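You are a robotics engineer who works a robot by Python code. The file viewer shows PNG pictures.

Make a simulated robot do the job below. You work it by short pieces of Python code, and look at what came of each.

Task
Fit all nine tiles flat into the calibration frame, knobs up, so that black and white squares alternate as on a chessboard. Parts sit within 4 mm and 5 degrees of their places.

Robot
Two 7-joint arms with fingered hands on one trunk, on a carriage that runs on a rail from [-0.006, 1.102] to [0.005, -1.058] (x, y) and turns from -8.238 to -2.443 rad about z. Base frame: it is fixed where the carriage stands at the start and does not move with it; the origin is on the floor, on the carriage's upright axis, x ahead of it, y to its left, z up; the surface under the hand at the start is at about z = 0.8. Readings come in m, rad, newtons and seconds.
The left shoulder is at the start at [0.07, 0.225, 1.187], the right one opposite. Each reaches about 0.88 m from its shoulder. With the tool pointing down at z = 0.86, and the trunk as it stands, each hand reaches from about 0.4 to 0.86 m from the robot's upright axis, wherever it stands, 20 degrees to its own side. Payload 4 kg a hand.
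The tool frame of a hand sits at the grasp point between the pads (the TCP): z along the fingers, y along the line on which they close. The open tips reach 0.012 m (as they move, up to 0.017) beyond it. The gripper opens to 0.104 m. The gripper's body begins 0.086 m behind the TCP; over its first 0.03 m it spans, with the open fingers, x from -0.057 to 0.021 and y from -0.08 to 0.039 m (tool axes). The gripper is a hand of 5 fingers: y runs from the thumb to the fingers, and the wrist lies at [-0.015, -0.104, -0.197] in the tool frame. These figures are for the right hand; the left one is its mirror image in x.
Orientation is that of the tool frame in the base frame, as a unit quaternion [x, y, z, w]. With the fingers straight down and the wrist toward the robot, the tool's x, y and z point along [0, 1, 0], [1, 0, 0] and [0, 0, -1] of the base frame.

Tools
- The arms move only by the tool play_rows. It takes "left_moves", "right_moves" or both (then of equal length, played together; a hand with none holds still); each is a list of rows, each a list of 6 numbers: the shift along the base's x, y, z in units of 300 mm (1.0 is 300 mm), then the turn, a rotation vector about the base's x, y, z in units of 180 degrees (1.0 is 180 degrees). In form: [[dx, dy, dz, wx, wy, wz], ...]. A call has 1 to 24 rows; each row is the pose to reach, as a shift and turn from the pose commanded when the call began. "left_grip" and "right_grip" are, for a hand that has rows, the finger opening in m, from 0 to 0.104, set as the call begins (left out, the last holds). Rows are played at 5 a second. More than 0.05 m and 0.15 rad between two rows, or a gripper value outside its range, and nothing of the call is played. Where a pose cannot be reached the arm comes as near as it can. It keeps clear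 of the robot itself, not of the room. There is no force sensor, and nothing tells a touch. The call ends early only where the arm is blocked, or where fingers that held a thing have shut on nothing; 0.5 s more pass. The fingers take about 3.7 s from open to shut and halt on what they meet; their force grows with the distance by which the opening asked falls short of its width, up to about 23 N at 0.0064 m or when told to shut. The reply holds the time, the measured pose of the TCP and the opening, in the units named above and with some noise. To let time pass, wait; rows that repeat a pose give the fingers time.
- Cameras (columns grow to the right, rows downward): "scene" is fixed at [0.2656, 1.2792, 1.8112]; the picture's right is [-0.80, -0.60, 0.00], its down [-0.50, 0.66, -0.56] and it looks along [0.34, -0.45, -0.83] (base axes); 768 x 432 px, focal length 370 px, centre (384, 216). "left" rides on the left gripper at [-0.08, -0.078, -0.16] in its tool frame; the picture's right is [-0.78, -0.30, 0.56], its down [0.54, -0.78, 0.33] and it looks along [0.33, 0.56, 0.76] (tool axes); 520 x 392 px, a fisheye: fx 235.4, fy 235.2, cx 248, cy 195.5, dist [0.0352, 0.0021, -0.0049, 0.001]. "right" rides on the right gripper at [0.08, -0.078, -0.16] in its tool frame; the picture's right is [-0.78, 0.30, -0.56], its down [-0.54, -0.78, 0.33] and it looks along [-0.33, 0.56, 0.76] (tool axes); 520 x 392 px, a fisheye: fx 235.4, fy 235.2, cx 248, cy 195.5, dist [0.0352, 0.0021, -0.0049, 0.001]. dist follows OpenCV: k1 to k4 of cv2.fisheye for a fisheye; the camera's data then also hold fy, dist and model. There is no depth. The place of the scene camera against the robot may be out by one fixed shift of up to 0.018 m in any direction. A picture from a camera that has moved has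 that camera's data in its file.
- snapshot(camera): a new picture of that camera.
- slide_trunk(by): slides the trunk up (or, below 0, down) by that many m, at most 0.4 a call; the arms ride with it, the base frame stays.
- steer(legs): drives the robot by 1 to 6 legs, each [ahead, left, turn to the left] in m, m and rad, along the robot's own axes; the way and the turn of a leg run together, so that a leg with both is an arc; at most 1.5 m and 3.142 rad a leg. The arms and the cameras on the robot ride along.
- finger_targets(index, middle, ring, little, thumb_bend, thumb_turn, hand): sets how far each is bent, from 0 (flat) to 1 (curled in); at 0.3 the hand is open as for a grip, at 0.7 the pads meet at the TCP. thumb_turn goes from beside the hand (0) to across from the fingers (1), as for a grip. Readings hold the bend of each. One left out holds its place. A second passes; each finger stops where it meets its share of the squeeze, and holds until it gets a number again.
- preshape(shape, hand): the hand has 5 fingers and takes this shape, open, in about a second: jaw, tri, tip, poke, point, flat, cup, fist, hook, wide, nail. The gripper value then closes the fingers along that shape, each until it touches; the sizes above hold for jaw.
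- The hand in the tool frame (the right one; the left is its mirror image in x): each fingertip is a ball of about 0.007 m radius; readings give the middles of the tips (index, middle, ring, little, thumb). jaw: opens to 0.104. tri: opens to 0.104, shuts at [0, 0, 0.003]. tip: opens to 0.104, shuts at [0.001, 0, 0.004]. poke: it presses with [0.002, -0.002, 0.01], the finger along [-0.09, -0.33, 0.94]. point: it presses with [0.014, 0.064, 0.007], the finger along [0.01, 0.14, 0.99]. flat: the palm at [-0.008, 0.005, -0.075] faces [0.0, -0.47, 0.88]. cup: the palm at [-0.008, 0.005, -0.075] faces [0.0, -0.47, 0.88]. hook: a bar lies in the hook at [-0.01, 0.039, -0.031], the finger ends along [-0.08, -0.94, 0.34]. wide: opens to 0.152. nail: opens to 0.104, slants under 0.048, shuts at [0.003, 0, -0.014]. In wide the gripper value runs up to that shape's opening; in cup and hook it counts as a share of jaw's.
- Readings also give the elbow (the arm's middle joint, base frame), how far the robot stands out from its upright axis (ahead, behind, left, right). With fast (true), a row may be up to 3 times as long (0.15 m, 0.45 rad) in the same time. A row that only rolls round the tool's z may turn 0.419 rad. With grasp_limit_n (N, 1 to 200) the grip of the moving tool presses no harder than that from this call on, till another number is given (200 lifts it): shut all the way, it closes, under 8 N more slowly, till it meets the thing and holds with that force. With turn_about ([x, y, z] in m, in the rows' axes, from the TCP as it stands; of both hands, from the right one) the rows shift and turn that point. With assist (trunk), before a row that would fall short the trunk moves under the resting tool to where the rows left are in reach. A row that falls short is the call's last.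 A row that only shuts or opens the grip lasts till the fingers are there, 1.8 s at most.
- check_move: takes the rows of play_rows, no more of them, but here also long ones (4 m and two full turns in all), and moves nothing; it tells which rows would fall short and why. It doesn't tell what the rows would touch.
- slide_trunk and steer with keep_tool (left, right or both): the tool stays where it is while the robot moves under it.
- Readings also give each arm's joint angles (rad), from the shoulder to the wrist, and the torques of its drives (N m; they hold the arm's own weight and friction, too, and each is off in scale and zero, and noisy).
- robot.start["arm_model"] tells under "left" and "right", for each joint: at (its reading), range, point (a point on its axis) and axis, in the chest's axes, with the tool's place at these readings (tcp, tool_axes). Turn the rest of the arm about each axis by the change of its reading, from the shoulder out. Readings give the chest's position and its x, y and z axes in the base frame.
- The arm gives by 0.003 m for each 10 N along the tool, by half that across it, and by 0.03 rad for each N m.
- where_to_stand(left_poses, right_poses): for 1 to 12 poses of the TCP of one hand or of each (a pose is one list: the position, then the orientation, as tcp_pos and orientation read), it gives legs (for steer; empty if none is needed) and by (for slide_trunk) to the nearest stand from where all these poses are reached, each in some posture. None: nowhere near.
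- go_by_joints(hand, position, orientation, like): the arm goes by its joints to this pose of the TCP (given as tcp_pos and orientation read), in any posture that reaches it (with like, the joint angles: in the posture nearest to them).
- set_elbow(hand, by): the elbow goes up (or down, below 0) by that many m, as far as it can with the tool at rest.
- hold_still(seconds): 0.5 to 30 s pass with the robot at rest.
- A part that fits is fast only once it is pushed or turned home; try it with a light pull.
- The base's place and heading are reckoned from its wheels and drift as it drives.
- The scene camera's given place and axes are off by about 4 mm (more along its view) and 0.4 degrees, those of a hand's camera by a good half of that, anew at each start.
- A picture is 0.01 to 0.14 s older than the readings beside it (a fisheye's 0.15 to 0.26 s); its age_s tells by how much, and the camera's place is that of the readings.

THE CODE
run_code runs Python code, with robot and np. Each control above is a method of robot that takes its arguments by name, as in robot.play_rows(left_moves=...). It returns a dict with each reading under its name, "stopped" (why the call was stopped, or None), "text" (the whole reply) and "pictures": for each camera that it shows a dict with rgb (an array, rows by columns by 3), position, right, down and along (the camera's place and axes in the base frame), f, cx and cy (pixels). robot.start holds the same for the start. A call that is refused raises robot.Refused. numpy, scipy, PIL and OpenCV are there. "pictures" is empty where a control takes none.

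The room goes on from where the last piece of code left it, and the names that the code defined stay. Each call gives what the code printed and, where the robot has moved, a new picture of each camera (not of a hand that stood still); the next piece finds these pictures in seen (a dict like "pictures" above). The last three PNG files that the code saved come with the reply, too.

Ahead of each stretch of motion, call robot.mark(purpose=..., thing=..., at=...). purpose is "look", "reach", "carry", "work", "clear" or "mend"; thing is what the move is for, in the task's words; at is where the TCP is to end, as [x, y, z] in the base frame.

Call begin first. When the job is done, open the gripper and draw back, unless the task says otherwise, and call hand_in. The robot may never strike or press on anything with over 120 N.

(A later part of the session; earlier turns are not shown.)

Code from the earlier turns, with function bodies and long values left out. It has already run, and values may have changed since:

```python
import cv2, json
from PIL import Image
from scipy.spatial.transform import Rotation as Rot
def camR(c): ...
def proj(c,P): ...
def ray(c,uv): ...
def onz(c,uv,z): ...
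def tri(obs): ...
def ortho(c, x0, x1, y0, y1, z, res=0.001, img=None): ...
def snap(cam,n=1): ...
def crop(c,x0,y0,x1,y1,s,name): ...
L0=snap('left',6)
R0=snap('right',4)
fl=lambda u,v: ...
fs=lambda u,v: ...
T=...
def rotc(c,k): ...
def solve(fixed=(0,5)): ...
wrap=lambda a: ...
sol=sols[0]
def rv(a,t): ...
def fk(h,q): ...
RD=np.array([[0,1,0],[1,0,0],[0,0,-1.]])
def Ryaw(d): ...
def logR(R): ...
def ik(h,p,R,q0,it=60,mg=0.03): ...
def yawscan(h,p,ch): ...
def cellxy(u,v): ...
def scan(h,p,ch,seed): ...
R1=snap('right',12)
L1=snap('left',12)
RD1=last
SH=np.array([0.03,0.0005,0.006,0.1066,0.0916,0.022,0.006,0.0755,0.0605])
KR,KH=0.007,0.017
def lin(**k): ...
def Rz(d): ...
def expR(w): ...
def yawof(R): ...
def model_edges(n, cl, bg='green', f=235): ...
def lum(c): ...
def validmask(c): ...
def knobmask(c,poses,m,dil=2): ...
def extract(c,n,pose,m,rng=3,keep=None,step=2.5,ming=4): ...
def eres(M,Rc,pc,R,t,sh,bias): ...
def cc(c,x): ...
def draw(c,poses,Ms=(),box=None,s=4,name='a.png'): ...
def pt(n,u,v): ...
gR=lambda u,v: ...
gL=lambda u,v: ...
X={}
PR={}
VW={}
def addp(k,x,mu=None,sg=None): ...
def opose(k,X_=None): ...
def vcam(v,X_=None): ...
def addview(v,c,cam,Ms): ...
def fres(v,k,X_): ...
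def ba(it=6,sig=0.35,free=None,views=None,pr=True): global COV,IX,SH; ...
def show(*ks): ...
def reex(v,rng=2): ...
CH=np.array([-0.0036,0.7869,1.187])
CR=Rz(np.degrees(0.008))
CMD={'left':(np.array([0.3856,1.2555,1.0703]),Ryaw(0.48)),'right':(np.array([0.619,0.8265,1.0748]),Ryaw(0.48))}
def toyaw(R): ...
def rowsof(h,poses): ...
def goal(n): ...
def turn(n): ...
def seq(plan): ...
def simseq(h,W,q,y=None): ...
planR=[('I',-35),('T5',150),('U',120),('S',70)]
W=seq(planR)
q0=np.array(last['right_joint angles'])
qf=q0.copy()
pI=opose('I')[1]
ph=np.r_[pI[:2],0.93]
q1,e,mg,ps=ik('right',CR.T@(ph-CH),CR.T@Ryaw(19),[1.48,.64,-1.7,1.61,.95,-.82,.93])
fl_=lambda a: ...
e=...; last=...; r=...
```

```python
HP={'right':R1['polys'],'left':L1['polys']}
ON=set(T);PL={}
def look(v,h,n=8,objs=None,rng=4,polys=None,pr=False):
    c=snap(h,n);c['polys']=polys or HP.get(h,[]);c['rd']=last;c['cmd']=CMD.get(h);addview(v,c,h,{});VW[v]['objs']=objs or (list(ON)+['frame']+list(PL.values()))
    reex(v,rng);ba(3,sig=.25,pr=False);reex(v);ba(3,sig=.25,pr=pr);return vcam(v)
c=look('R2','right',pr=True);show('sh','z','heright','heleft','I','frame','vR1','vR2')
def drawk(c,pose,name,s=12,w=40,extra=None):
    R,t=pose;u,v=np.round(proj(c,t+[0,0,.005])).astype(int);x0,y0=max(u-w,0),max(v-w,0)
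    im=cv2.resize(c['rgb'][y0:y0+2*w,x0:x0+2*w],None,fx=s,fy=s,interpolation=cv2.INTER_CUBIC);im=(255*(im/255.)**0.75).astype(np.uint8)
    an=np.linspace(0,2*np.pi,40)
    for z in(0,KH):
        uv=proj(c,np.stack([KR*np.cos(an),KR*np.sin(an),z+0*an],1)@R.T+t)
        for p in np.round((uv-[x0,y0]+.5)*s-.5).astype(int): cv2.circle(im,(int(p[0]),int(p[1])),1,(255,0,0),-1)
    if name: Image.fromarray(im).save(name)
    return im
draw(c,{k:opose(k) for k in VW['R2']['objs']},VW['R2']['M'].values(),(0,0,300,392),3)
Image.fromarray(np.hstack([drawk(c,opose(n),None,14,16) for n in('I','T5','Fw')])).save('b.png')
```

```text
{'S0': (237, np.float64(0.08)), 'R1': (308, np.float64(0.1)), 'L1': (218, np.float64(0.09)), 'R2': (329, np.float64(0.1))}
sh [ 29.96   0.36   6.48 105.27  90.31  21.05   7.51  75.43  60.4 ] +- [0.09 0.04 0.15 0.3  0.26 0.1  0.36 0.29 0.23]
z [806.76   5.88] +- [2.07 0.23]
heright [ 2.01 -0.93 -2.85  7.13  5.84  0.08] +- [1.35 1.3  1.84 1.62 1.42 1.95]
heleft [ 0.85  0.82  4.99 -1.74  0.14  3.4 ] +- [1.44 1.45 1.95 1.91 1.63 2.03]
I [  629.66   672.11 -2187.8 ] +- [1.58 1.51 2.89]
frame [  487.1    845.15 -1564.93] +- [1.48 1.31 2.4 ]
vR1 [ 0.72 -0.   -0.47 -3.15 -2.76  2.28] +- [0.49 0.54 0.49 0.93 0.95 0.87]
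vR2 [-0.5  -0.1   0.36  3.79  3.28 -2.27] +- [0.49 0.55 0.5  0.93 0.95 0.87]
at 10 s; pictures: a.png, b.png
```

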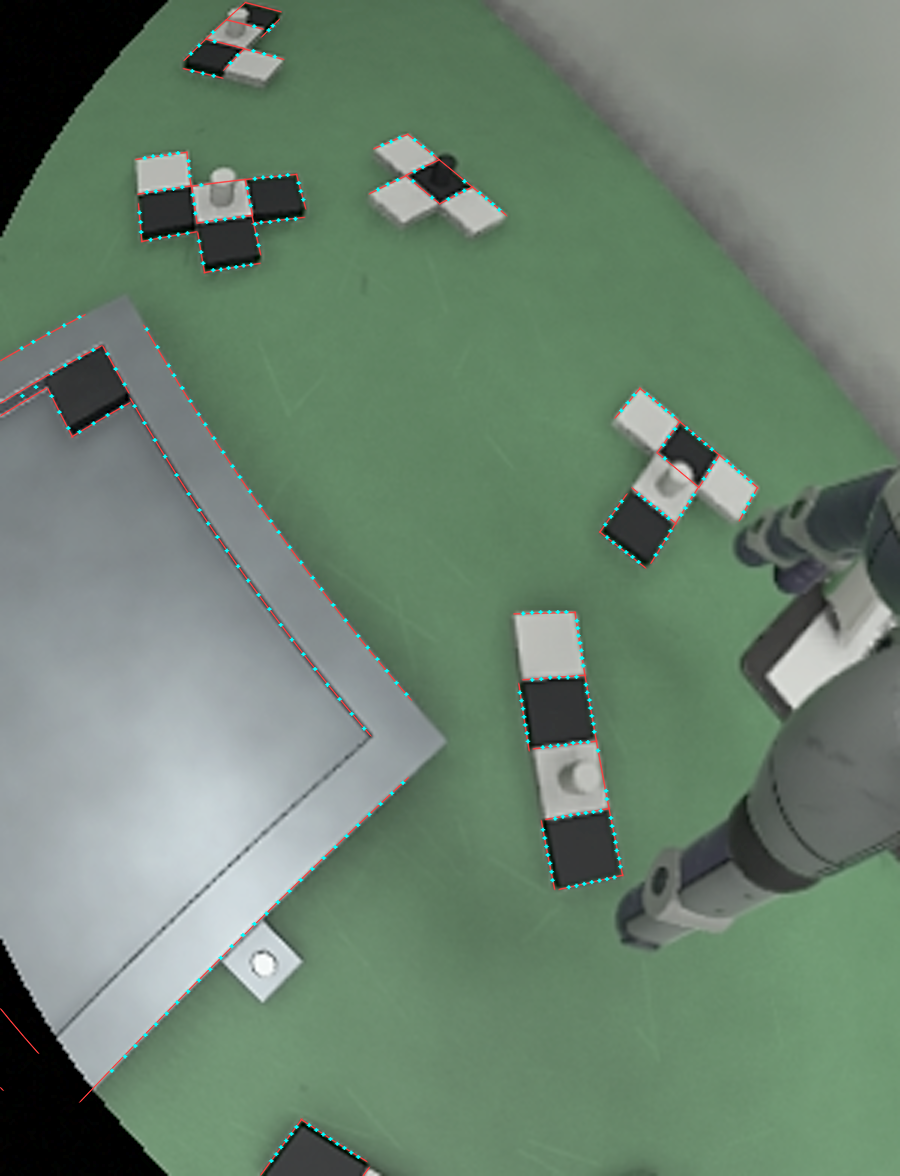

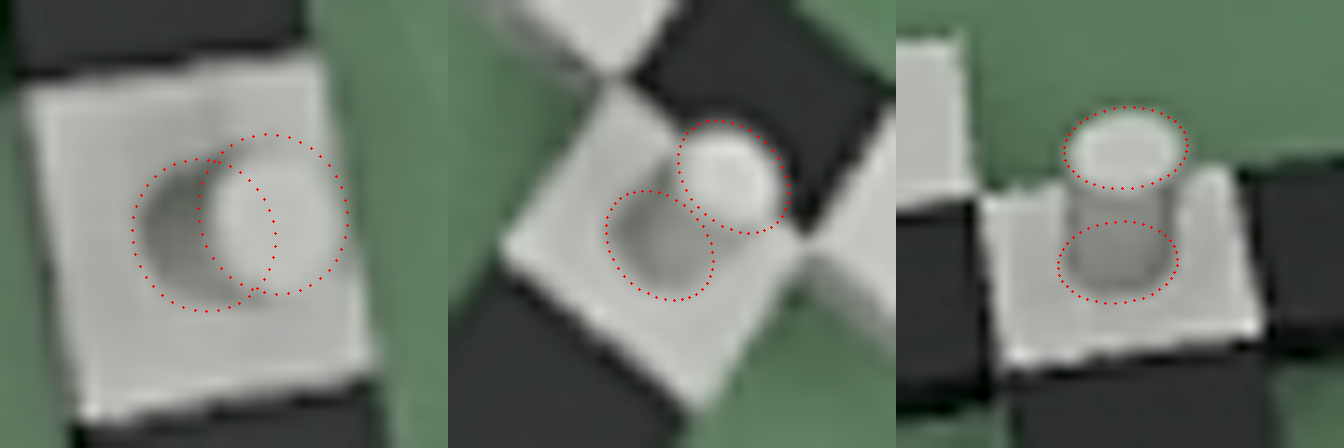

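```python
KR,KH=0.0063,0.0175
VS=[.0007]*3+[.0025]*3
PR['vR1']=(np.zeros(6),np.array([.0015]*3+[.006]*3))
for v in('vR2','vL1'): PR[v]=(np.zeros(6),np.array(VS))
ba(4,sig=.25);show('sh','z','heright','heleft','I')
from scipy.spatial.transform import Slerp
LOG=[]
def play(h,poses,grip=None,**kw):
    global last
    for i in range(0,len(poses),24):
        ch=poses[i:i+24];a={h+'_moves':[fl_(r) for r in rowsof(h,ch)]}
        if grip is not None and i==0: a[h+'_grip']=float(grip)
        r=robot.play_rows(**a,**kw);last=r;CMD[h]=(ch[-1][0].copy(),ch[-1][1].copy());LOG.append((h,CMD[h],{k:v for k,v in r.items() if k!='pictures'}))
        if r['stopped']: print('STOPPED',r['text']);raise RuntimeError('stopped')
    return r
def meas(h,r=None):
    r=r or last;return np.array(r[h+'_tcp_pos']),Rot.from_quat(r[h+'_orientation']).as_matrix()
def status(h):
    p,R=meas(h);print('t',last['time_s'],'tcp',p,'err mm',((p-CMD[h][0])*1e3).round(1),'deg',np.degrees(logR(R@CMD[h][1].T)).round(2),'w',last[h+'_width'],'tips',[last[h+'_fingertips'][i] for i in(0,1,4)],'\n q',last[h+'_joint angles'],'tq',last[h+'_joint torques'],'elb',last[h+'_elbow'],'chest z',last['chest position'][2])
def line(a,b,n,ease=True):
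    w=Rot.from_matrix(b[1]@a[1].T).as_rotvec();fs=np.arange(1,n+1)/n
    if ease: fs=0.5*fs+0.5*(fs*fs*(3-2*fs))
    return [(a[0]+(b[0]-a[0])*f,expR(w*f)@a[1]) for f in fs]
pI=opose('I')[1]
play('right',line(CMD['right'],(pI+[0,0,.042],Ryaw(19)),9),grip=0.034);status('right')
```

```text
{'S0': (237, np.float64(0.07)), 'R1': (308, np.float64(0.08)), 'L1': (218, np.float64(0.08)), 'R2': (329, np.float64(0.09))}
sh [ 29.98   0.36   6.55 105.33  90.47  21.05   7.55  75.43  60.55] +- [0.11 0.04 0.15 0.38 0.33 0.11 0.36 0.33 0.27]
z [807.05   5.73] +- [2.3  0.24]
heright [ 1.58 -0.74 -2.72  8.3   6.49 -0.65] +- [1.44 1.44 2.05 2.37 2.23 2.56]
heleft [ 0.43  1.08  4.36 -1.18 -0.36  2.74] +- [1.5  1.5  2.05 2.5  2.33 2.61]
I [  629.65   672.3  -2187.96] +- [1.9  1.75 3.22]
t 12.3 tcp [0.6299 0.6734 0.8503] err mm [0.3 1.1 1.3] deg [0.   0.   0.12] w 0.0334 tips [[0.0087, 0.0244, 0.0036], [-0.0087, 0.0248, 0.004], [0.0003, -0.0253, 0.003]] 
 q [1.14, 0.634, -1.368, 1.58, 0.813, -0.998, 0.73] tq [18.41, 0.75, 9.84, 3.52, -0.48, 0.81, 0.02] elb [0.3295, 0.3795, 1.0729] chest z 1.1869
at 12 s; pictures: scene, right
```

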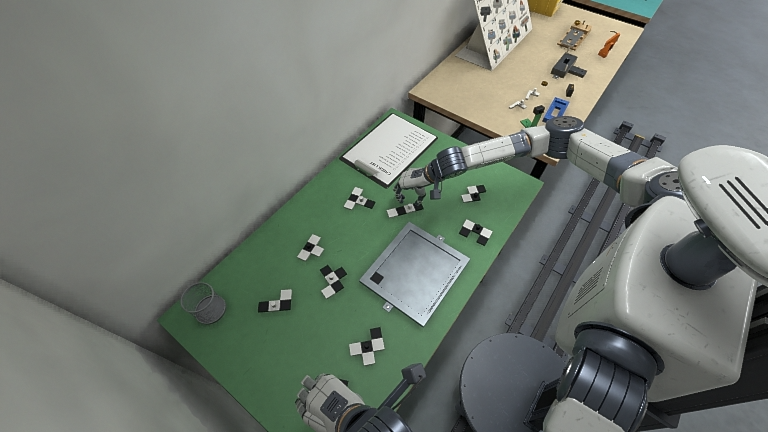

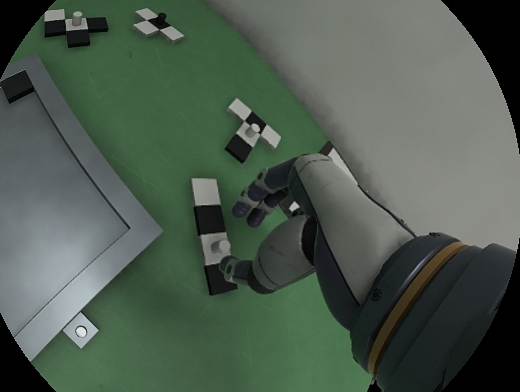

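```python
HP['right']=[[(229,212),(240,190),(268,162),(305,148),(345,168),(420,228),(520,240),(520,392),(360,392),(348,335),(315,290),(305,275),(272,297),(250,294),(224,282),(216,262),(226,252),(250,256),(258,238),(250,229),(235,222)]]
c=look('R3','right',pr=True);show('sh','z','heright','I','frame','vR1','vR2','vR3')
# nominal camera mount, from readings
def mount(c,rd,h):
    p,R=meas(h,rd);return R.T@(np.array(c['position'])-p),camR(c)@R
for v in('R1','R2','R3'):
    t,Rm=mount(VW[v]['c'],VW[v]['c'].get('rd',RD1),'right');print(v,(t*1e3).round(1),Rm.round(4).ravel())
t,Rm=mount(R0,robot.start,'right');print((t*1e3).round(1),Rm.round(4).ravel())
print(seen['right']['position'],VW['R3']['c']['position'])
for cm,rd in((L0,robot.start),(L1,RD1)):
    t,Rm=mount(cm,rd,'left');print((t*1e3).round(1),Rm.round(4).ravel())
def drawtips(c,h,pose,tips,name,box=(180,160,300,300),s=9,tiles=()):
    x0,y0,x1,y1=box;im=cv2.resize(c['rgb'][y0:y1,x0:x1],None,fx=s,fy=s,interpolation=cv2.INTER_CUBIC);im=(255*(im/255.)**0.6).astype(np.uint8)
    an=np.linspace(0,2*np.pi,50);pts=[]
    for i in(0,1,4):
        P=pose[0]+pose[1]@np.array(tips[i]);d=P-c['position'];d/=np.linalg.norm(d);a=np.cross(d,[1,0,0]);a/=np.linalg.norm(a);b=np.cross(d,a)
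        pts.append(P+.007*(np.cos(an)[:,None]*a+np.sin(an)[:,None]*b))
    for R,t in tiles:
        for z in(0,KH): pts.append(np.stack([KR*np.cos(an),KR*np.sin(an),z+0*an],1)@R.T+t)
    for p in np.round((proj(c,np.vstack(pts))-[x0,y0]+.5)*s-.5).astype(int): cv2.circle(im,(int(p[0]),int(p[1])),1,(255,0,0),-1)
    Image.fromarray(im).save(name)
drawtips(cc(VW['R3']['c'],X['heright']),'right',meas('right'),last['right_fingertips'],'a.png',tiles=[opose('I')])
```

```text
{'S0': (237, np.float64(0.07)), 'R1': (308, np.float64(0.08)), 'L1': (218, np.float64(0.09)), 'R2': (329, np.float64(0.09)), 'R3': (345, np.float64(0.11))}
sh [ 30.1    0.41   6.71 105.69  90.78  21.13   7.6   75.74  60.73] +- [0.1  0.03 0.1  0.34 0.3  0.09 0.28 0.31 0.24]
z [805.07   5.78] +- [2.16 0.2 ]
heright [ 2.6  -0.6  -2.4   6.04  4.26  1.06] +- [1.42 1.43 2.04 2.06 1.85 2.33]
I [  629.78   671.05 -2186.67] +- [1.83 1.64 2.9 ]
frame [  486.59   844.74 -1565.49] +- [1.61 1.38 2.69]
vR1 [ 1.59 -0.25 -0.33 -2.96 -4.2   2.26] +- [0.74 0.94 0.78 1.79 1.82 1.67]
vR2 [-1.29  0.96  0.35  5.84  5.69 -2.76] +- [0.49 0.48 0.48 1.62 1.61 1.6 ]
vR3 [ 1.33 -1.   -0.41 -2.96 -3.29  2.78] +- [0.48 0.5  0.5  1.62 1.6  1.6 ]
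R1 [  80.3  -79.  -158.9] [-0.7758  0.2978 -0.5562 -0.5353 -0.7773  0.3305 -0.3339  0.5542  0.7625]
R2 [  81.7  -80.  -159.2] [-0.7748  0.2958 -0.5587 -0.5369 -0.7746  0.3343 -0.3339  0.559   0.759 ]
R3 [  78.7  -80.1 -159.2] [-0.7753  0.2975 -0.5571 -0.5359 -0.7766  0.3311 -0.3342  0.5553  0.7615]
[  80.7  -78.7 -160. ] [-0.7757  0.2961 -0.5573 -0.5355 -0.776   0.3331 -0.3339  0.5569  0.7606]
[0.5284 0.7215 1.0095] [0.5284 0.7215 1.0095]
[ -81.7  -79.6 -159.4] [-0.775  -0.2987  0.5569  0.5375 -0.7752  0.3321  0.3325  0.5567  0.7613]
[ -81.   -76.8 -159.4] [-0.7749 -0.2971  0.5579  0.5357 -0.7771  0.3303  0.3354  0.5548  0.7614]
at 12 s; pictures: a.png
```

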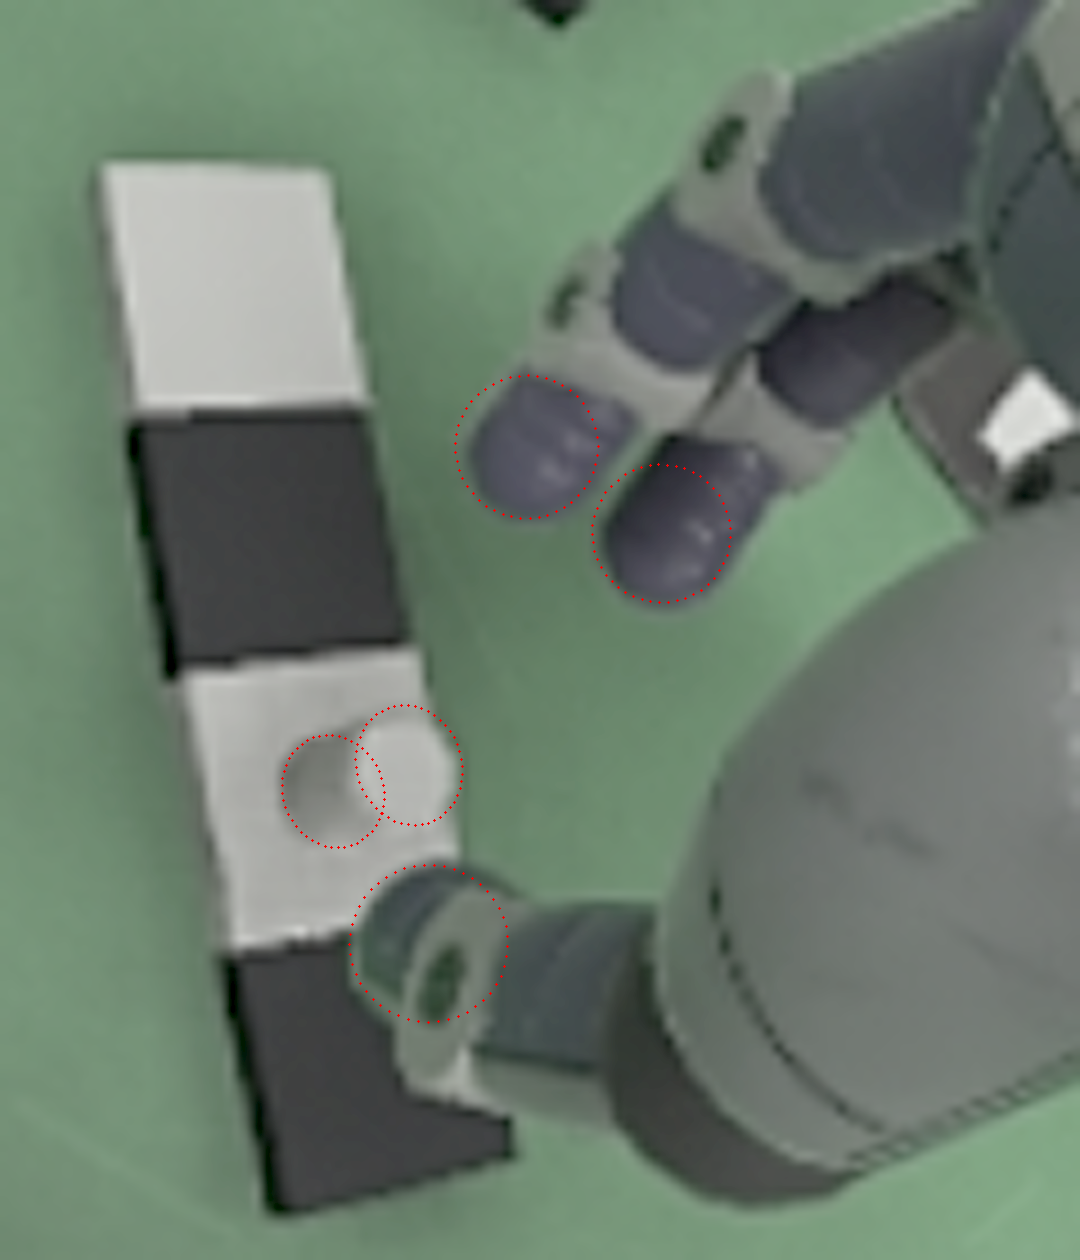

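```python
KR=0.006
def orth(M): u,_,vt=np.linalg.svd(M);return u@vt
MR={'right':orth(np.array([[-0.7753,0.2972,-0.5573],[-0.536,-0.7761,0.332],[-0.334,0.5562,0.761]]))}
MR['left']=np.diag([-1,1,1])@MR['right']@np.diag([-1,1,1])
MT={'right':np.array([.0805,-.0787,-.1595]),'left':np.array([-.0805,-.0787,-.1595])}
def setcam(c,h,pose):
    p,R=pose;c=dict(c);c['position']=p+R@MT[h];c['right'],c['down'],c['along']=MR[h]@R.T;return c
def toolcam(h,X_=None): return cc(setcam(R1 if h=='right' else L1,h,(np.zeros(3),np.eye(3))),(X_ or X)['he'+h])
for v,h in(('R1','right'),('R2','right'),('R3','right'),('L1','left')):
    V=VW[v];V['c']=setcam(V['c'],h,meas(h,V['c'].get('rd',RD1)));V['Rc']=camR(V['c']);V['p']=V['c']['position']
TIPS={'right':[],'left':[]}
g9=lambda u,v,x0=180,y0=160:np.array([x0+(u+.5)/9-.5,y0+(v+.5)/9-.5])
TIPS['right']+=[(np.array(last['right_fingertips'][0]),g9(534,453)),(np.array(last['right_fingertips'][1]),g9(666,540))]
def tipres(h,X_):
    c=toolcam(h,X_);return np.concatenate([(proj(c,P)-uv)/0.6 for P,uv in TIPS[h]])
def ba(it=6,sig=0.25,free=None,views=None,pr=True):
    global SH,COV,IX
    ks=list(free or X);IX={};N=0
    for k in ks: IX[k]=np.arange(N,N+len(X[k]));N+=len(X[k])
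    for i in range(it):
        H=np.zeros((N,N));g=np.zeros(N);st={}
        for k in ks: w=1/PR[k][1]**2;H[IX[k],IX[k]]+=w;g[IX[k]]+=w*(X[k]-PR[k][0])
        for h in TIPS:
            b='he'+h
            if TIPS[h] and b in IX:
                r=tipres(h,X);J=[]
                for j in range(6): X[b][j]+=1e-6;J.append((tipres(h,X)-r)/1e-6);X[b][j]-=1e-6
                J=np.array(J).T;H[np.ix_(IX[b],IX[b])]+=J.T@J;g[IX[b]]+=J.T@r
        for v in (views or VW):
            V=VW[v]
            for k in V['M']:
                r=fres(v,k,X);J=[];ix=[];st.setdefault(v,[]).append(r)
                for b in('sh','z','he'+V['cam'],'v'+v,'b'+V['cam'],k):
                    if b not in IX: continue
                    for j in range(len(X[b])):
                        X[b][j]+=1e-6;J.append((fres(v,k,X)-r)/1e-6);X[b][j]-=1e-6;ix.append(IX[b][j])
                if not ix: continue
                J=np.array(J).T;s0=max(0.3,1.5*np.median(abs(r)));w=1/(1+(r/s0)**2)/sig**2
                H[np.ix_(ix,ix)]+=J.T@(J*w[:,None]);g[ix]+=J.T@(w*r)
        D=1/np.sqrt(np.diag(H));COV=D[:,None]*np.linalg.inv(D[:,None]*H*D)*D;dx=-COV@g
        for k in ks: X[k]+=dx[IX[k]]
    SH=X['sh'].copy()
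    if pr: print({v:(len(np.concatenate(r)),float(round(1.48*np.median(abs(np.concatenate(r))),2))) for v,r in list(st.items())[-4:]})
def look(v,h,n=8,objs=None,rng=4,polys=None,pr=True):
    c=setcam(snap(h,n),h,meas(h));c['polys']=polys or HP.get(h,[]);c['rd']=last;c['cmd']=CMD.get(h);addview(v,c,h,{});VW[v]['objs']=objs or (list(ON)+['frame']+list(PL.values()))
    reex(v,rng);ba(4,free=['v'+v],views=[v],pr=False);reex(v);ba(2,pr=pr);return vcam(v)
def vtool(v):
    c=vcam(v);tc=toolcam(VW[v]['cam']);R=camR(c).T@camR(tc);return c['position']-R@tc['position'],R
ba(5);show('sh','z','heright','I','frame','vR1','vR2','vR3')
p,R=vtool('R3');print(p,R.T@(opose('I')[1]-p))
```

```text
{'R1': (308, 0.09), 'L1': (218, 0.08), 'R2': (329, 0.09), 'R3': (345, 0.11)}
sh [ 30.14   0.41   6.72 105.82  90.89  21.15   7.61  75.83  60.8 ] +- [0.1  0.03 0.11 0.32 0.29 0.09 0.28 0.3  0.23]
z [805.34   5.78] +- [2.02 0.2 ]
heright [ 2.56  1.06 -3.54  6.49  4.67  0.82] +- [0.51 0.54 1.98 1.89 1.8  2.24]
I [  629.21   670.67 -2186.28] +- [1.43 0.85 2.73]
frame [  485.79   844.51 -1565.13] +- [1.26 0.78 2.49]
vR1 [ 1.6  -1.02  0.17 -5.22 -6.04  2.32] +- [0.66 0.84 0.75 1.77 1.78 1.67]
vR2 [-2.44  0.17 -0.18  8.36  6.6  -2.5 ] +- [0.49 0.48 0.48 1.6  1.58 1.6 ]
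vR3 [ 2.31 -0.02 -0.03 -4.29 -4.19  2.49] +- [0.47 0.5  0.5  1.61 1.56 1.6 ]
[0.63007639 0.67192413 0.85096948] [-0.00105467 -0.00100934  0.04563257]
at 12 s; pictures: none, as the robot has not moved
```

```python
def cmpview(v):
    V=VW[v];h=V['cam'];rd=V['c'].get('rd',RD1);p,R=vtool(v);pm,Rm=meas(h,rd)
    P,RR,_,_=fk(h,rd[h+'_joint angles']);A=orth(np.array(rd['chest axes']).T);P=A@P+rd['chest position'];RR=A@RR
    print(v,'seen-read mm',((p-pm)*1e3).round(1),'mrad',(logR(R@Rm.T)*1e3).round(1),'| fk-read',((P-pm)*1e3).round(1),(logR(RR@Rm.T)*1e3).round(1))
for v in('R1','R2','R3','L1'): cmpview(v)
sv={k:X[k].copy() for k in X}
for v in('R1','R2','R3'): PR['v'+v]=(np.zeros(6),np.array([.003]*3+[.008]*3))
ba(4)
for v in('R1','R2','R3','L1'): cmpview(v)
show('sh','z','heright','I','frame','vR1','vR2','vR3')
# residual maps
ims=[]
for v in('R2','R3'):
    im=cv2.resize(VW[v]['c']['rgb'][:,:320],None,fx=2,fy=2)
    for k,M in VW[v]['M'].items():
        r=fres(v,k,X);print(v,k,{str(kd):(int((M['kind']==kd).sum()),float(np.median(r[M['kind']==kd]).round(2)),float(r[M['kind']==kd].std().round(2))) for kd in set(M['kind'])})
draw(vcam('R3'),{k:opose(k) for k in VW['R3']['objs']},VW['R3']['M'].values(),(0,0,300,392),3)
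```

```text
R1 seen-read mm [ 0.1 -0.2  0.2] mrad [ 4.4  6.5 -2.7] | fk-read [-0.  -0.  -1.2] [-0.4  3.   1.1]
R2 seen-read mm [ 0.3  1.8 -0.2] mrad [ -0.8 -10.    4.4] | fk-read [-1.1  1.3 -0.1] [ 1.8 -2.6  2.4]
R3 seen-read mm [ 0.2 -1.5  0.7] mrad [ 1.6  5.6 -2.9] | fk-read [ 0.4 -1.9 -0.8] [-0.   0.2 -0.4]
L1 seen-read mm [-0.2  0.3 -0.3] mrad [ 1.1  1.  -0.2] | fk-read [ 1.1 -0.6 -0.6] [ 1.2  0.2 -0.1]
{'R1': (308, 0.09), 'L1': (218, 0.08), 'R2': (329, 0.08), 'R3': (345, 0.1)}
R1 seen-read mm [ 0.2 -0.5  1.2] mrad [ 4.8  2.1 -0.9] | fk-read [-0.  -0.  -1.2] [-0.4  3.   1.1]
R2 seen-read mm [0.4 2.1 1.1] mrad [  0.2 -15.6   5.9] | fk-read [-1.1  1.3 -0.1] [ 1.8 -2.6  2.4]
R3 seen-read mm [ 0.4 -1.2  2.2] mrad [ 2.7  1.7 -1.3] | fk-read [ 0.4 -1.9 -0.8] [-0.   0.2 -0.4]
L1 seen-read mm [-0.1  0.2 -0.2] mrad [ 1.2  0.9 -0. ] | fk-read [ 1.1 -0.6 -0.6] [ 1.2  0.2 -0.1]
sh [ 30.08   0.4    6.71 105.56  90.68  21.11   7.56  75.65  60.65] +- [0.13 0.03 0.11 0.44 0.39 0.11 0.28 0.37 0.29]
z [807.22   5.75] +- [2.57 0.2 ]
heright [ 2.89  0.32 -3.36  2.72  2.88  0.47] +- [0.68 0.69 2.2  2.83 2.86 3.19]
I [  629.28   671.08 -2186.09] +- [2.13 1.95 3.33]
frame [  486.11   844.48 -1564.76] +- [1.74 1.51 3.13]
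vR1 [ 2.09 -0.42 -0.62 -0.68 -4.58  2.65] +- [1.51 1.52 1.61 3.19 2.99 3.35]
vR2 [-2.52  0.45 -1.35 13.33  9.72 -2.26] +- [1.53 1.58 1.64 3.14 2.95 3.32]
vR3 [ 2.74 -0.13 -1.24 -0.34 -2.35  2.53] +- [1.46 1.63 1.71 3.15 2.91 3.32]
R2 L {'in': (4, -0.02, 0.06), 'top': (6, 0.05, 0.06), 'bot': (5, 0.09, 0.08)}
R2 T5 {'in': (13, -0.08, 0.11), 'top': (29, -0.01, 0.06), 'bot': (10, -0.06, 0.07)}
R2 Fw {'in': (16, 0.02, 0.07), 'top': (20, 0.02, 0.14), 'bot': (22, -0.0, 0.1)}
R2 U {'bot': (14, -0.0, 0.05)}
R2 T4 {'in': (7, -0.06, 0.08), 'top': (14, -0.02, 0.04)}
R2 I {'in': (20, -0.0, 0.15), 'top': (37, 0.03, 0.12), 'bot': (14, -0.05, 0.1)}
R2 frame {'fix': (7, 0.03, 0.05), 'fixw': (7, 0.08, 0.08), 'out': (60, 0.0, 0.13), 'wmid': (24, -0.04, 0.07)}
R3 T5 {'in': (14, -0.08, 0.11), 'wside': (13, -0.01, 0.11), 'top': (33, -0.0, 0.07), 'bot': (12, -0.04, 0.08)}
R3 Fw {'in': (18, -0.02, 0.1), 'top': (16, 0.04, 0.11), 'bot': (26, 0.09, 0.11)}
R3 T4 {'in': (8, -0.05, 0.12), 'wside': (5, 0.04, 0.06), 'top': (18, 0.02, 0.06)}
R3 I {'in': (19, 0.03, 0.11), 'wside': (10, 0.02, 0.14), 'top': (34, -0.03, 0.15), 'bot': (19, -0.11, 0.1)}
R3 frame {'fix': (7, -0.04, 0.05), 'fixw': (6, 0.08, 0.08), 'out': (59, -0.01, 0.12), 'wmid': (28, -0.02, 0.03)}
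at 12 s; pictures: a.png
```

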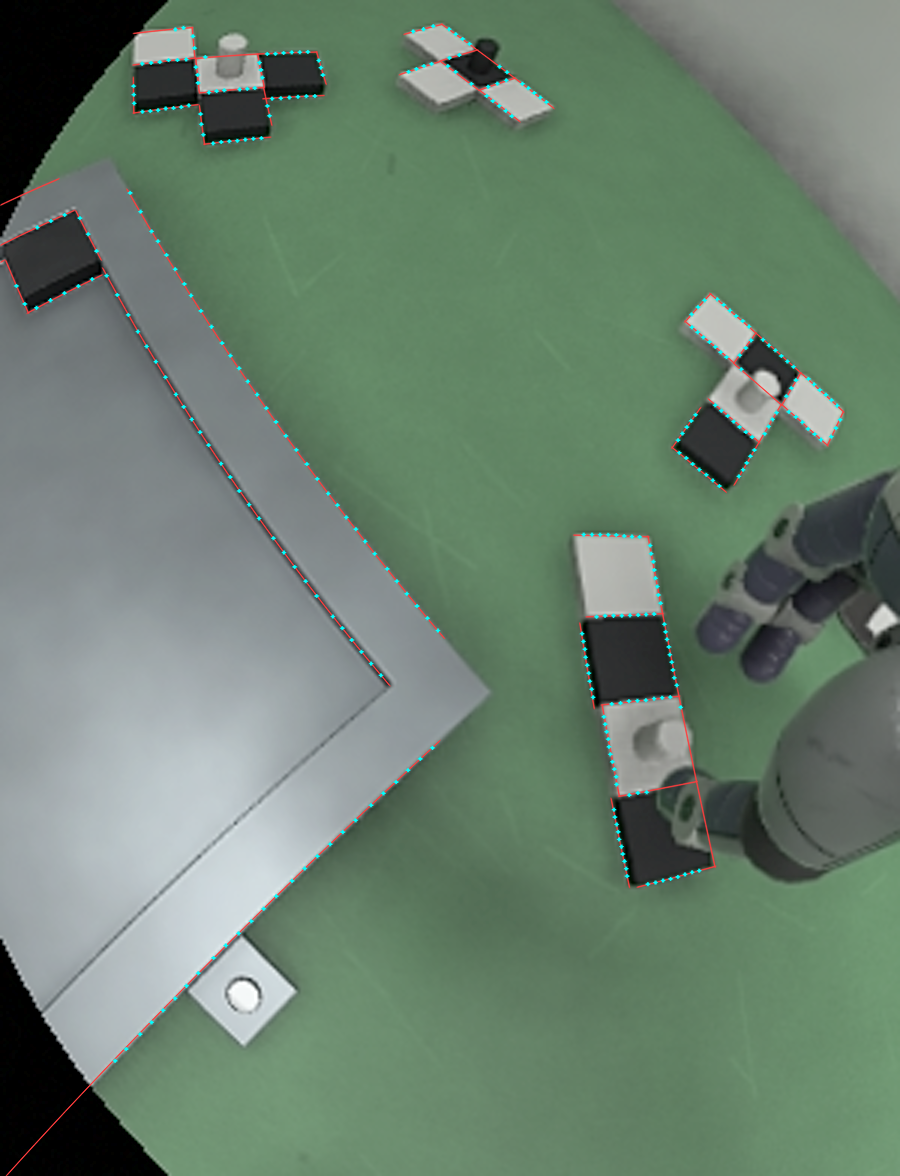

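```python
VS=[.0015]*3+[.004]*3
for v in('R3','L1'): PR['v'+v]=(np.zeros(6),np.array(VS))
ba(3)
def line(a,b,n):
    w=Rot.from_matrix(b[1]@a[1].T).as_rotvec();fs=np.arange(1,n+1)/n;fs=6*fs**2-8*fs**3+3*fs**4
    return [(a[0]+(b[0]-a[0])*f,expR(w*f)@a[1]) for f in fs]
KN=np.array([0,0.0014,0.0135])
p,R=vtool('R3');want=opose('I')[1]-R@KN;d=want-p;print(d,opose('I')[1])
tg=CMD['right'][0]+d;tg[2]=max(tg[2],0.8200);print(tg)
play('right',line(CMD['right'],(tg,CMD['right'][1]),5));status('right')
c=look('R4','right');cmpview('R3');cmpview('R4');p,R=vtool('R4');print('knob in tool',R.T@(opose('I')[1]-p));show('sh','z','heright')
drawtips(c,'right',(p,R),last['right_fingertips'],'a.png',tiles=[opose('I')])
```

```text
{'R1': (308, 0.09), 'L1': (218, 0.09), 'R2': (329, 0.08), 'R3': (345, 0.1)}
[-0.00236052 -0.00162795 -0.0317367 ] [0.62908387 0.67165281 0.80619842]
[0.62728783 0.67067271 0.82      ]
t 13.5 tcp [0.6277 0.6706 0.8193] err mm [ 0.4 -0.1 -0.7] deg [-0.09  0.07  0.12] w 0.0334 tips [[0.0087, 0.0244, 0.0036], [-0.0087, 0.0248, 0.004], [0.0003, -0.0253, 0.003]] 
 q [1.11, 0.627, -1.405, 1.55, 0.778, -0.939, 0.75] tq [18.38, 0.72, 9.47, 3.76, -0.51, 0.75, 0.12] elb [0.328, 0.3809, 1.0618] chest z 1.1866
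{'L1': (218, 0.09), 'R2': (329, 0.09), 'R3': (345, 0.1), 'R4': (307, 0.11)}
R3 seen-read mm [ 0.4 -1.   0. ] mrad [ 0.7  1.  -0.8] | fk-read [ 0.4 -1.9 -0.8] [-0.   0.2 -0.4]
R4 seen-read mm [-0.1  0.6  1.7] mrad [ 2.3  0.4 -0.6] | fk-read [-0.2  0.3  0.9] [2.2 0.3 1.7]
knob in tool [-0.00052759  0.00162301  0.01608862]
sh [ 30.14   0.44   6.76 105.65  90.76  21.14   7.49  75.74  60.68] +- [0.12 0.03 0.09 0.41 0.35 0.1  0.25 0.34 0.27]
z [804.95   5.82] +- [2.29 0.19]
heright [ 3.2   0.29 -3.67  2.69  1.6   1.92] +- [0.58 0.61 2.2  2.28 2.22 2.66]
at 14 s; pictures: scene, right, a.png
```

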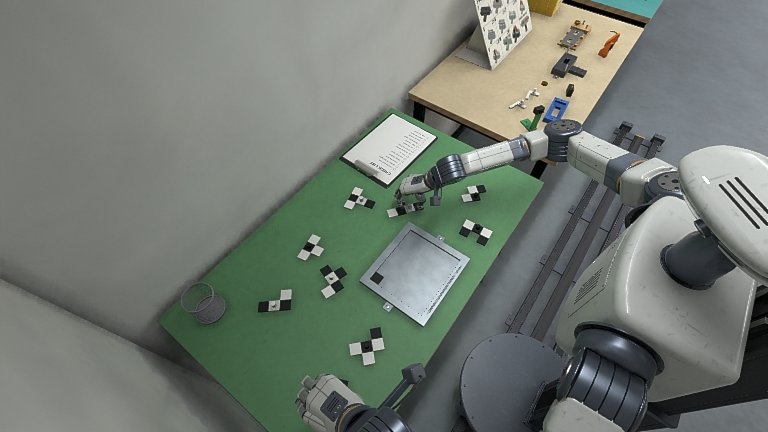

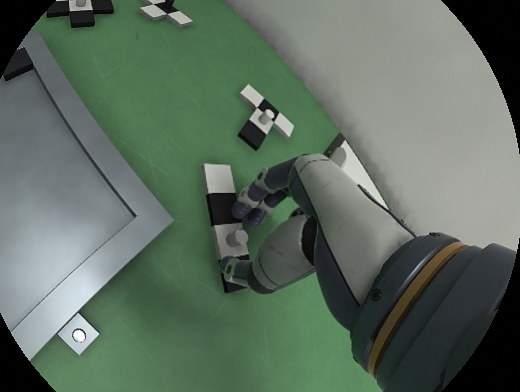

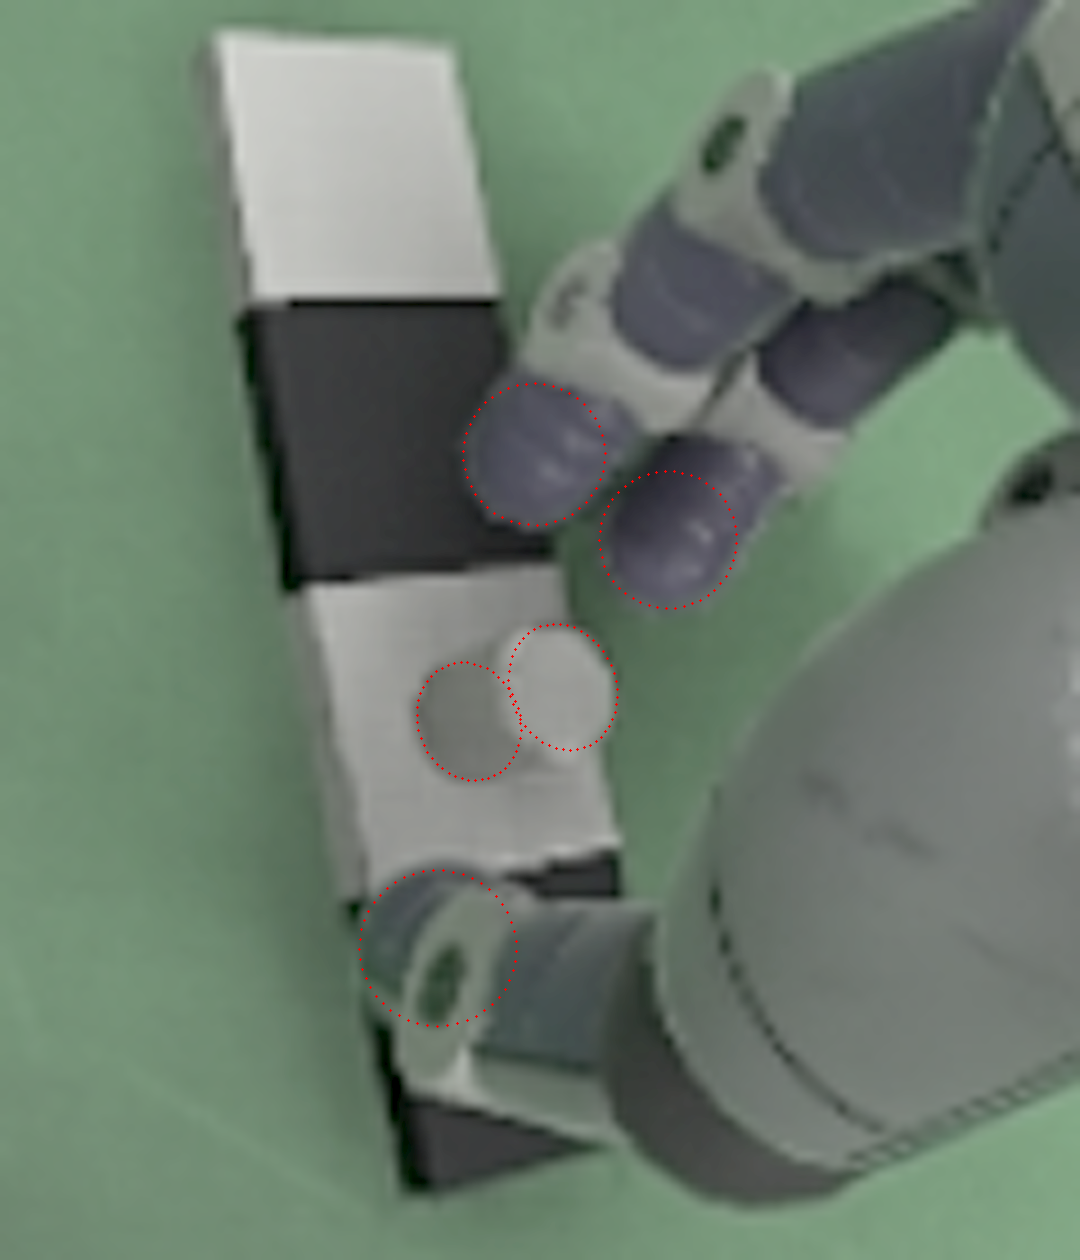

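```python
KR,KH=0.0064,0.017
p,R=CMD['right']
play('right',[(p,R)],grip=0.0,grasp_limit_n=12);status('right');print(last['right_bend'])
c=snap('right',6);crop(c,170,140,310,310,7,'a.png');
```

```text
t 15.5 tcp [0.6276 0.6707 0.8193] err mm [ 0.3  0.  -0.7] deg [0.   0.   0.12] w 0.0043 tips [[0.0093, 0.0088, 0.0043], [-0.0077, 0.0085, 0.0042], [0.0, -0.0102, 0.0037]] 
 q [1.11, 0.628, -1.403, 1.55, 0.777, -0.939, 0.75] tq [19.1, 1.4, 9.35, 4.13, -0.39, 0.53, 0.07] elb [0.328, 0.3809, 1.0618] chest z 1.1866
[0.68, 0.69, 0.99, 1.0, 0.68, 1.0]
at 15 s; pictures: scene, right, a.png
```

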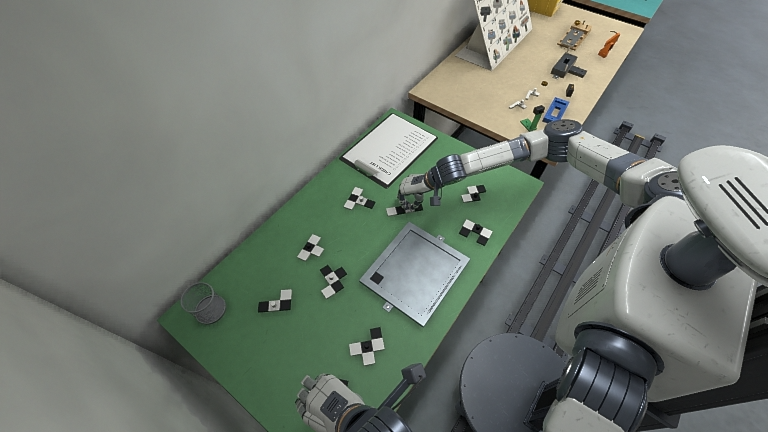

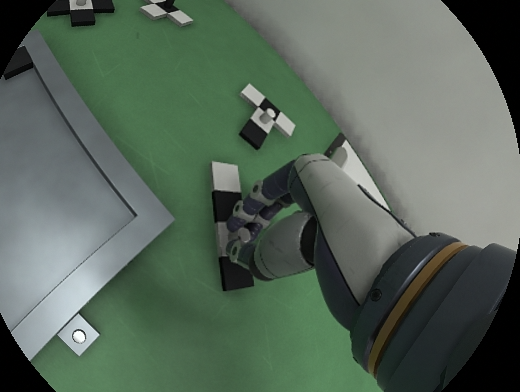

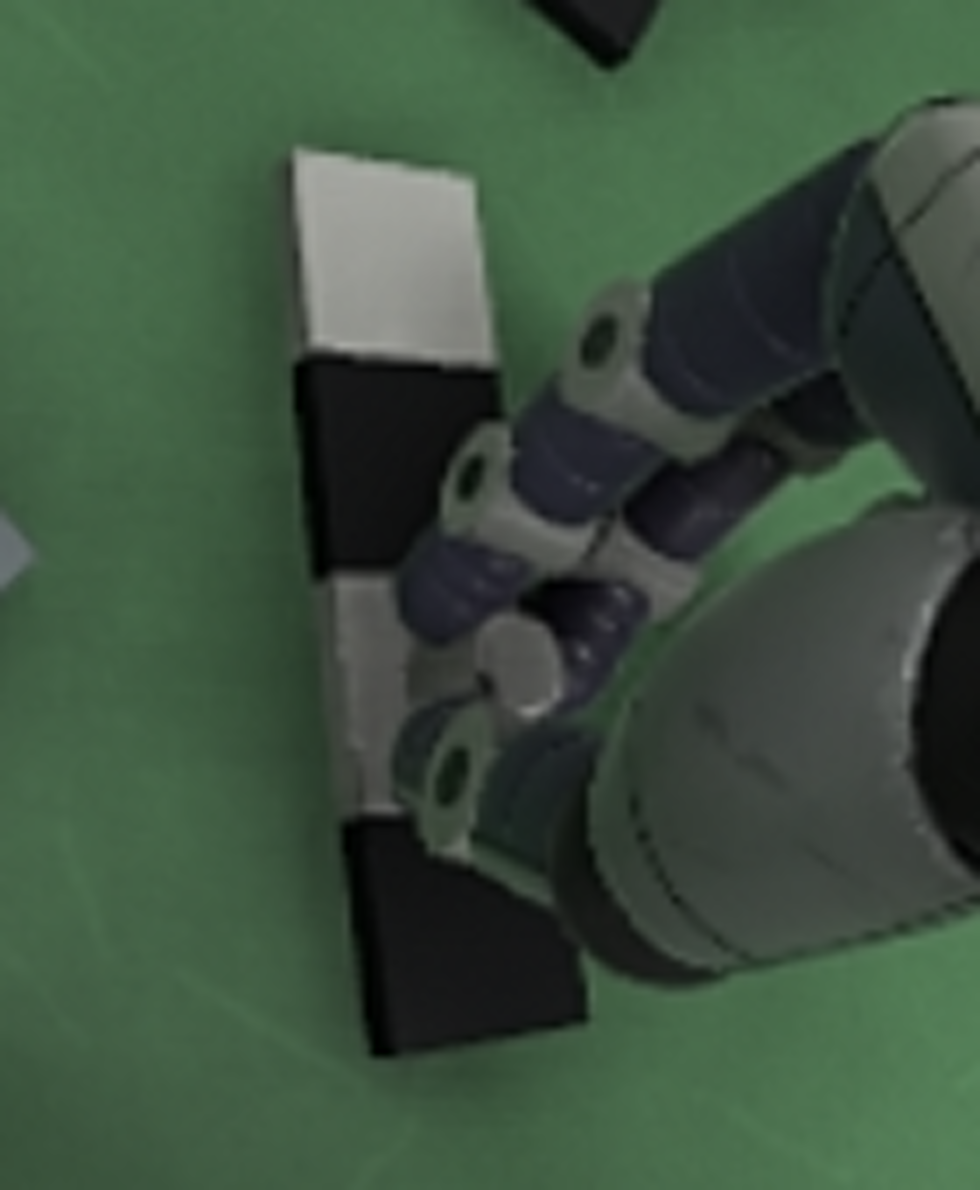

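```python
HO={'right':HP['right']}
g7=lambda L:[(170+u/7,140+v/7) for u,v in L]
HC={'right':[g7([(380,600),(392,545),(425,500),(440,435),(495,405),(545,365),(565,295),(640,258),(760,170),(900,90)])+[(345,165),(420,228),(520,240),(520,392),(360,392),(348,335),(315,290)]+g7([(960,960),(690,1005),(600,985),(545,935),(420,870),(375,790),(385,700)])]}
def fitheld(c,h,n,pose0,rngs=(8,4,2,2),polys=None,keep=None,sg=(.01,.01,.01,.2,.2,.2),prior=None,pr=True):
    # pose in tool frame
    tc=toolcam(h);ct=dict(c)
    for k in('position','right','down','along'): ct[k]=tc[k]
    ct['polys']=polys or HC[h];Rc=camR(ct);pc=ct['position'];R0_,t0=prior or pose0;sg=np.array(sg)
    x=np.r_[pose0[1]-t0,logR(pose0[0]@R0_.T)];ps=lambda x:(expR(x[3:])@R0_,t0+x[:3]);vm=validmask(ct)
    for rg in rngs:
        M=extract(ct,n,ps(x),knobmask(ct,{n:ps(x)},vm,2),rg,keep=keep,step=1.5,ming=3)
        f=lambda x:eres(M,Rc,pc,*ps(x),SH,X['b'+h][0])
        for it in range(8):
            r=f(x);J=np.array([(f(x+np.eye(6)[j]*1e-6)-r)/1e-6 for j in range(6)]).T;s0=max(.25,1.5*np.median(abs(r)));w=1/(1+(r/s0)**2)/max(.3,s0*2)**2
            H=J.T@(J*w[:,None])+np.diag(1/sg**2);x=x-np.linalg.solve(H,J.T@(w*r)+x/sg**2)
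    r=f(x);sd=np.sqrt(np.diag(np.linalg.inv(H)));R,t=ps(x)
    if pr: print('held',n,'N',len(r),'res %.2f'%(1.48*np.median(abs(r))),'out',int((abs(r)>.6).sum()),'t',(t*1e3).round(2),'normal deg',np.degrees(R[:2,2]).round(2),'yaw %.2f'%yawof(RD@R),'sd',(sd[:3]*1e3).round(2),np.degrees(sd[3:]).round(2))
    return (R,t),ct,M
def intool(v,k):
    p,R=vtool(v);Ro,t=opose(k);return R.T@Ro,R.T@(t-p)
G0=intool('R4','I');fitheld(VW['R4']['c'],'right','I',G0,polys=HO['right'],rngs=(2,2))
G,ct,M=fitheld(c,'right','I',G0);draw(ct,{'I':G},[M],(170,140,310,310),7)
```

```text
held I N 112 res 0.16 out 0 t [-0.55  1.63 16.06] normal deg [-0.33  0.16] yaw -144.27 sd [0.29 0.34 0.74] [0.55 0.6  0.32]
held I N 125 res 0.14 out 5 t [-0.77  2.84 13.54] normal deg [-0.33  0.32] yaw -149.44 sd [0.25 0.17 0.52] [0.51 0.63 0.29]
at 15 s; pictures: a.png
```

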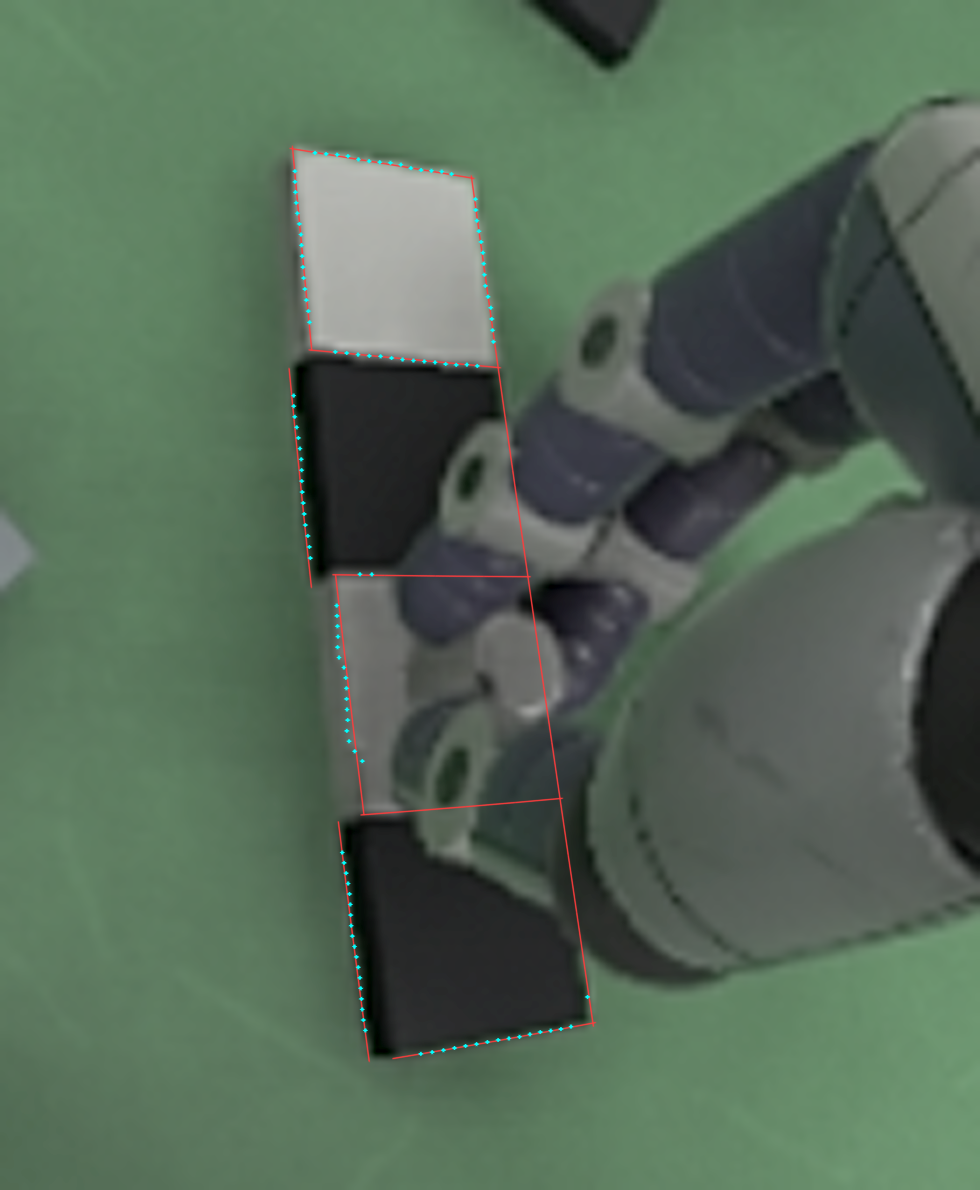

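```python
def arc(a,b,dyaw,up0,up1,vmax=0.04,wmax=0.135,nmin=6):
    # Bezier with vertical ends; the turn follows the sideways progress
    P=[a[0],a[0]+[0,0,up0],b[0]+[0,0,up1],b[0]];u=np.linspace(0,1,400)[:,None]
    C=(1-u)**3*P[0]+3*u*(1-u)**2*P[1]+3*u*u*(1-u)*P[2]+u**3*P[3];s=(u*u*(3-2*u)).ravel()
    w=Rot.from_matrix(b[1]@(Rz(dyaw)@a[1]).T).as_rotvec();assert np.linalg.norm(w)<0.4,w
    c=np.r_[0,np.cumsum(np.maximum(np.linalg.norm(np.diff(C,axis=0),axis=1)/vmax,np.diff(s)*(abs(np.radians(dyaw))+np.linalg.norm(w))/wmax))]
    n=nmin
    while True:
        v=np.ones(n);v[:2]=[.35,.75];v[-3:]=[.6,.25,.04]
        if v.sum()>=c[-1]: break
        n+=1
    cs=np.cumsum(v)/v.sum()*c[-1];out=[]
    for x in cs:
        si=np.interp(x,c,s);out.append((np.array([np.interp(x,c,C[:,k]) for k in range(3)]),expR(w*si)@Rz(dyaw*si)@a[1]))
    return out
def hyaw(h,R):
    y=toyaw(R);m=55 if h=='right' else -55;return wrap(y-m)+m
def arcto(h,b,up0,up1,**k): return arc(CMD[h],b,hyaw(h,b[1])-hyaw(h,CMD[h][1]),up0,up1,**k)
def toolfor(G,tp,dz=0):
    R=tp[0]@G[0].T;return tp[1]+[0,0,dz]-R@G[1],R
def chk(h,poses):
    k=int(np.ceil(len(poses)/24));ps=poses[::-1][::k][::-1]
    t=robot.check_move(**{h+'_moves':[fl_(r) for r in rowsof(h,ps)]})['text'].split('\n')[0];print(len(poses),'rows:',t);return 'fall short' not in t
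ON.discard('I')
tg=toolfor(G,goal('I'),0.013);ps=arcto('right',tg,0.05,0.035);print(tg[0],toyaw(tg[1]))
if chk('right',ps):
    robot.mark(purpose='carry',thing='straight tile',at=fl_(toolfor(G,goal('I'))[0]))
    play('right',ps);status('right')
```

```text
[0.4692668 0.7565249 0.8365645] -30.232920900795555
10 rows: every row is in reach
STOPPED time_s: 17.9
left_tcp_pos: [0.385, 1.2556, 1.0706]
left_orientation: [0.704, 0.71, 0.0, 0.0]
left_width: 0.1037
left_shape: jaw
left_bend: [0.3, 0.3, 0.3, 0.3, 0.3, 0.97]
left_fingertips: [[-0.0059, 0.0584, 0.0028], [0.0109, 0.059, 0.004], [0.0276, 0.0602, -0.0003], [0.043, 0.0577, -0.0189], [0.0002, -0.0596, 0.0026]]
left_joint angles: [-0.157, 1.108, 0.808, 2.162, 1.283, -1.705, 0.236]
left_joint torques: [5.64, 13.85, 5.12, 1.26, -0.43, 0.73, -0.01]
left_elbow: [0.0523, 1.3201, 1.0489]
right_tcp_pos: [0.4698, 0.758, 0.8365]
right_orientation: [0.868, 0.497, -0.001, 0.006]
right_width: 0.0
right_shape: tri
right_bend: [0.7, 0.71, 0.95, 0.96, 0.7, 1.0]
right_fingertips: [[0.0072, 0.0063, 0.0043], [-0.0088, 0.0037, 0.0044], [-0.025, -0.0074, -0.0559], [-0.0358, -0.0081, -0.0618], [0.0004, -0.0059, 0.003]]
right_joint angles: [0.953, 0.304, -1.415, 1.909, 0.374, -1.979, 1.878]
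right_joint torques: [15.77, -1.57, 7.92, 5.3, -0.54, -0.14, 0.0]
right_elbow: [0.3402, 0.4828, 0.9996]
right joints allow a turn about the tool's z of: [0.873, -4.887]
trunk travel left (down, up): [-0.683, 0.257]
robot x, y, heading: [-0.0036, 0.787, 0.007]
stands out: [0.515, 0.228, 0.605, 2.065]
chest position: [-0.0046, 0.7861, 1.187]
chest axes: [[1.0, 0.0091, 0.0001], [-0.0091, 1.0, 0.0], [-0.0001, 0.0, 1.0]]
stopped in row 10 (right hand): the held thing left the tool; the commanded pose is now the measured one
Traceback (most recent call last):
  File "code23", line 29, in <module>
    play('right',ps);status('right')
    ~~~~^^^^^^^^^^^^
  File "code16", line 15, in play
    if r['stopped']: print('STOPPED',r['text']);raise RuntimeError('stopped')
                                                ^^^^^^^^^^^^^^^^^^^^^^^^^^^^^
RuntimeError: stopped
at 18 s; pictures: scene, right
```

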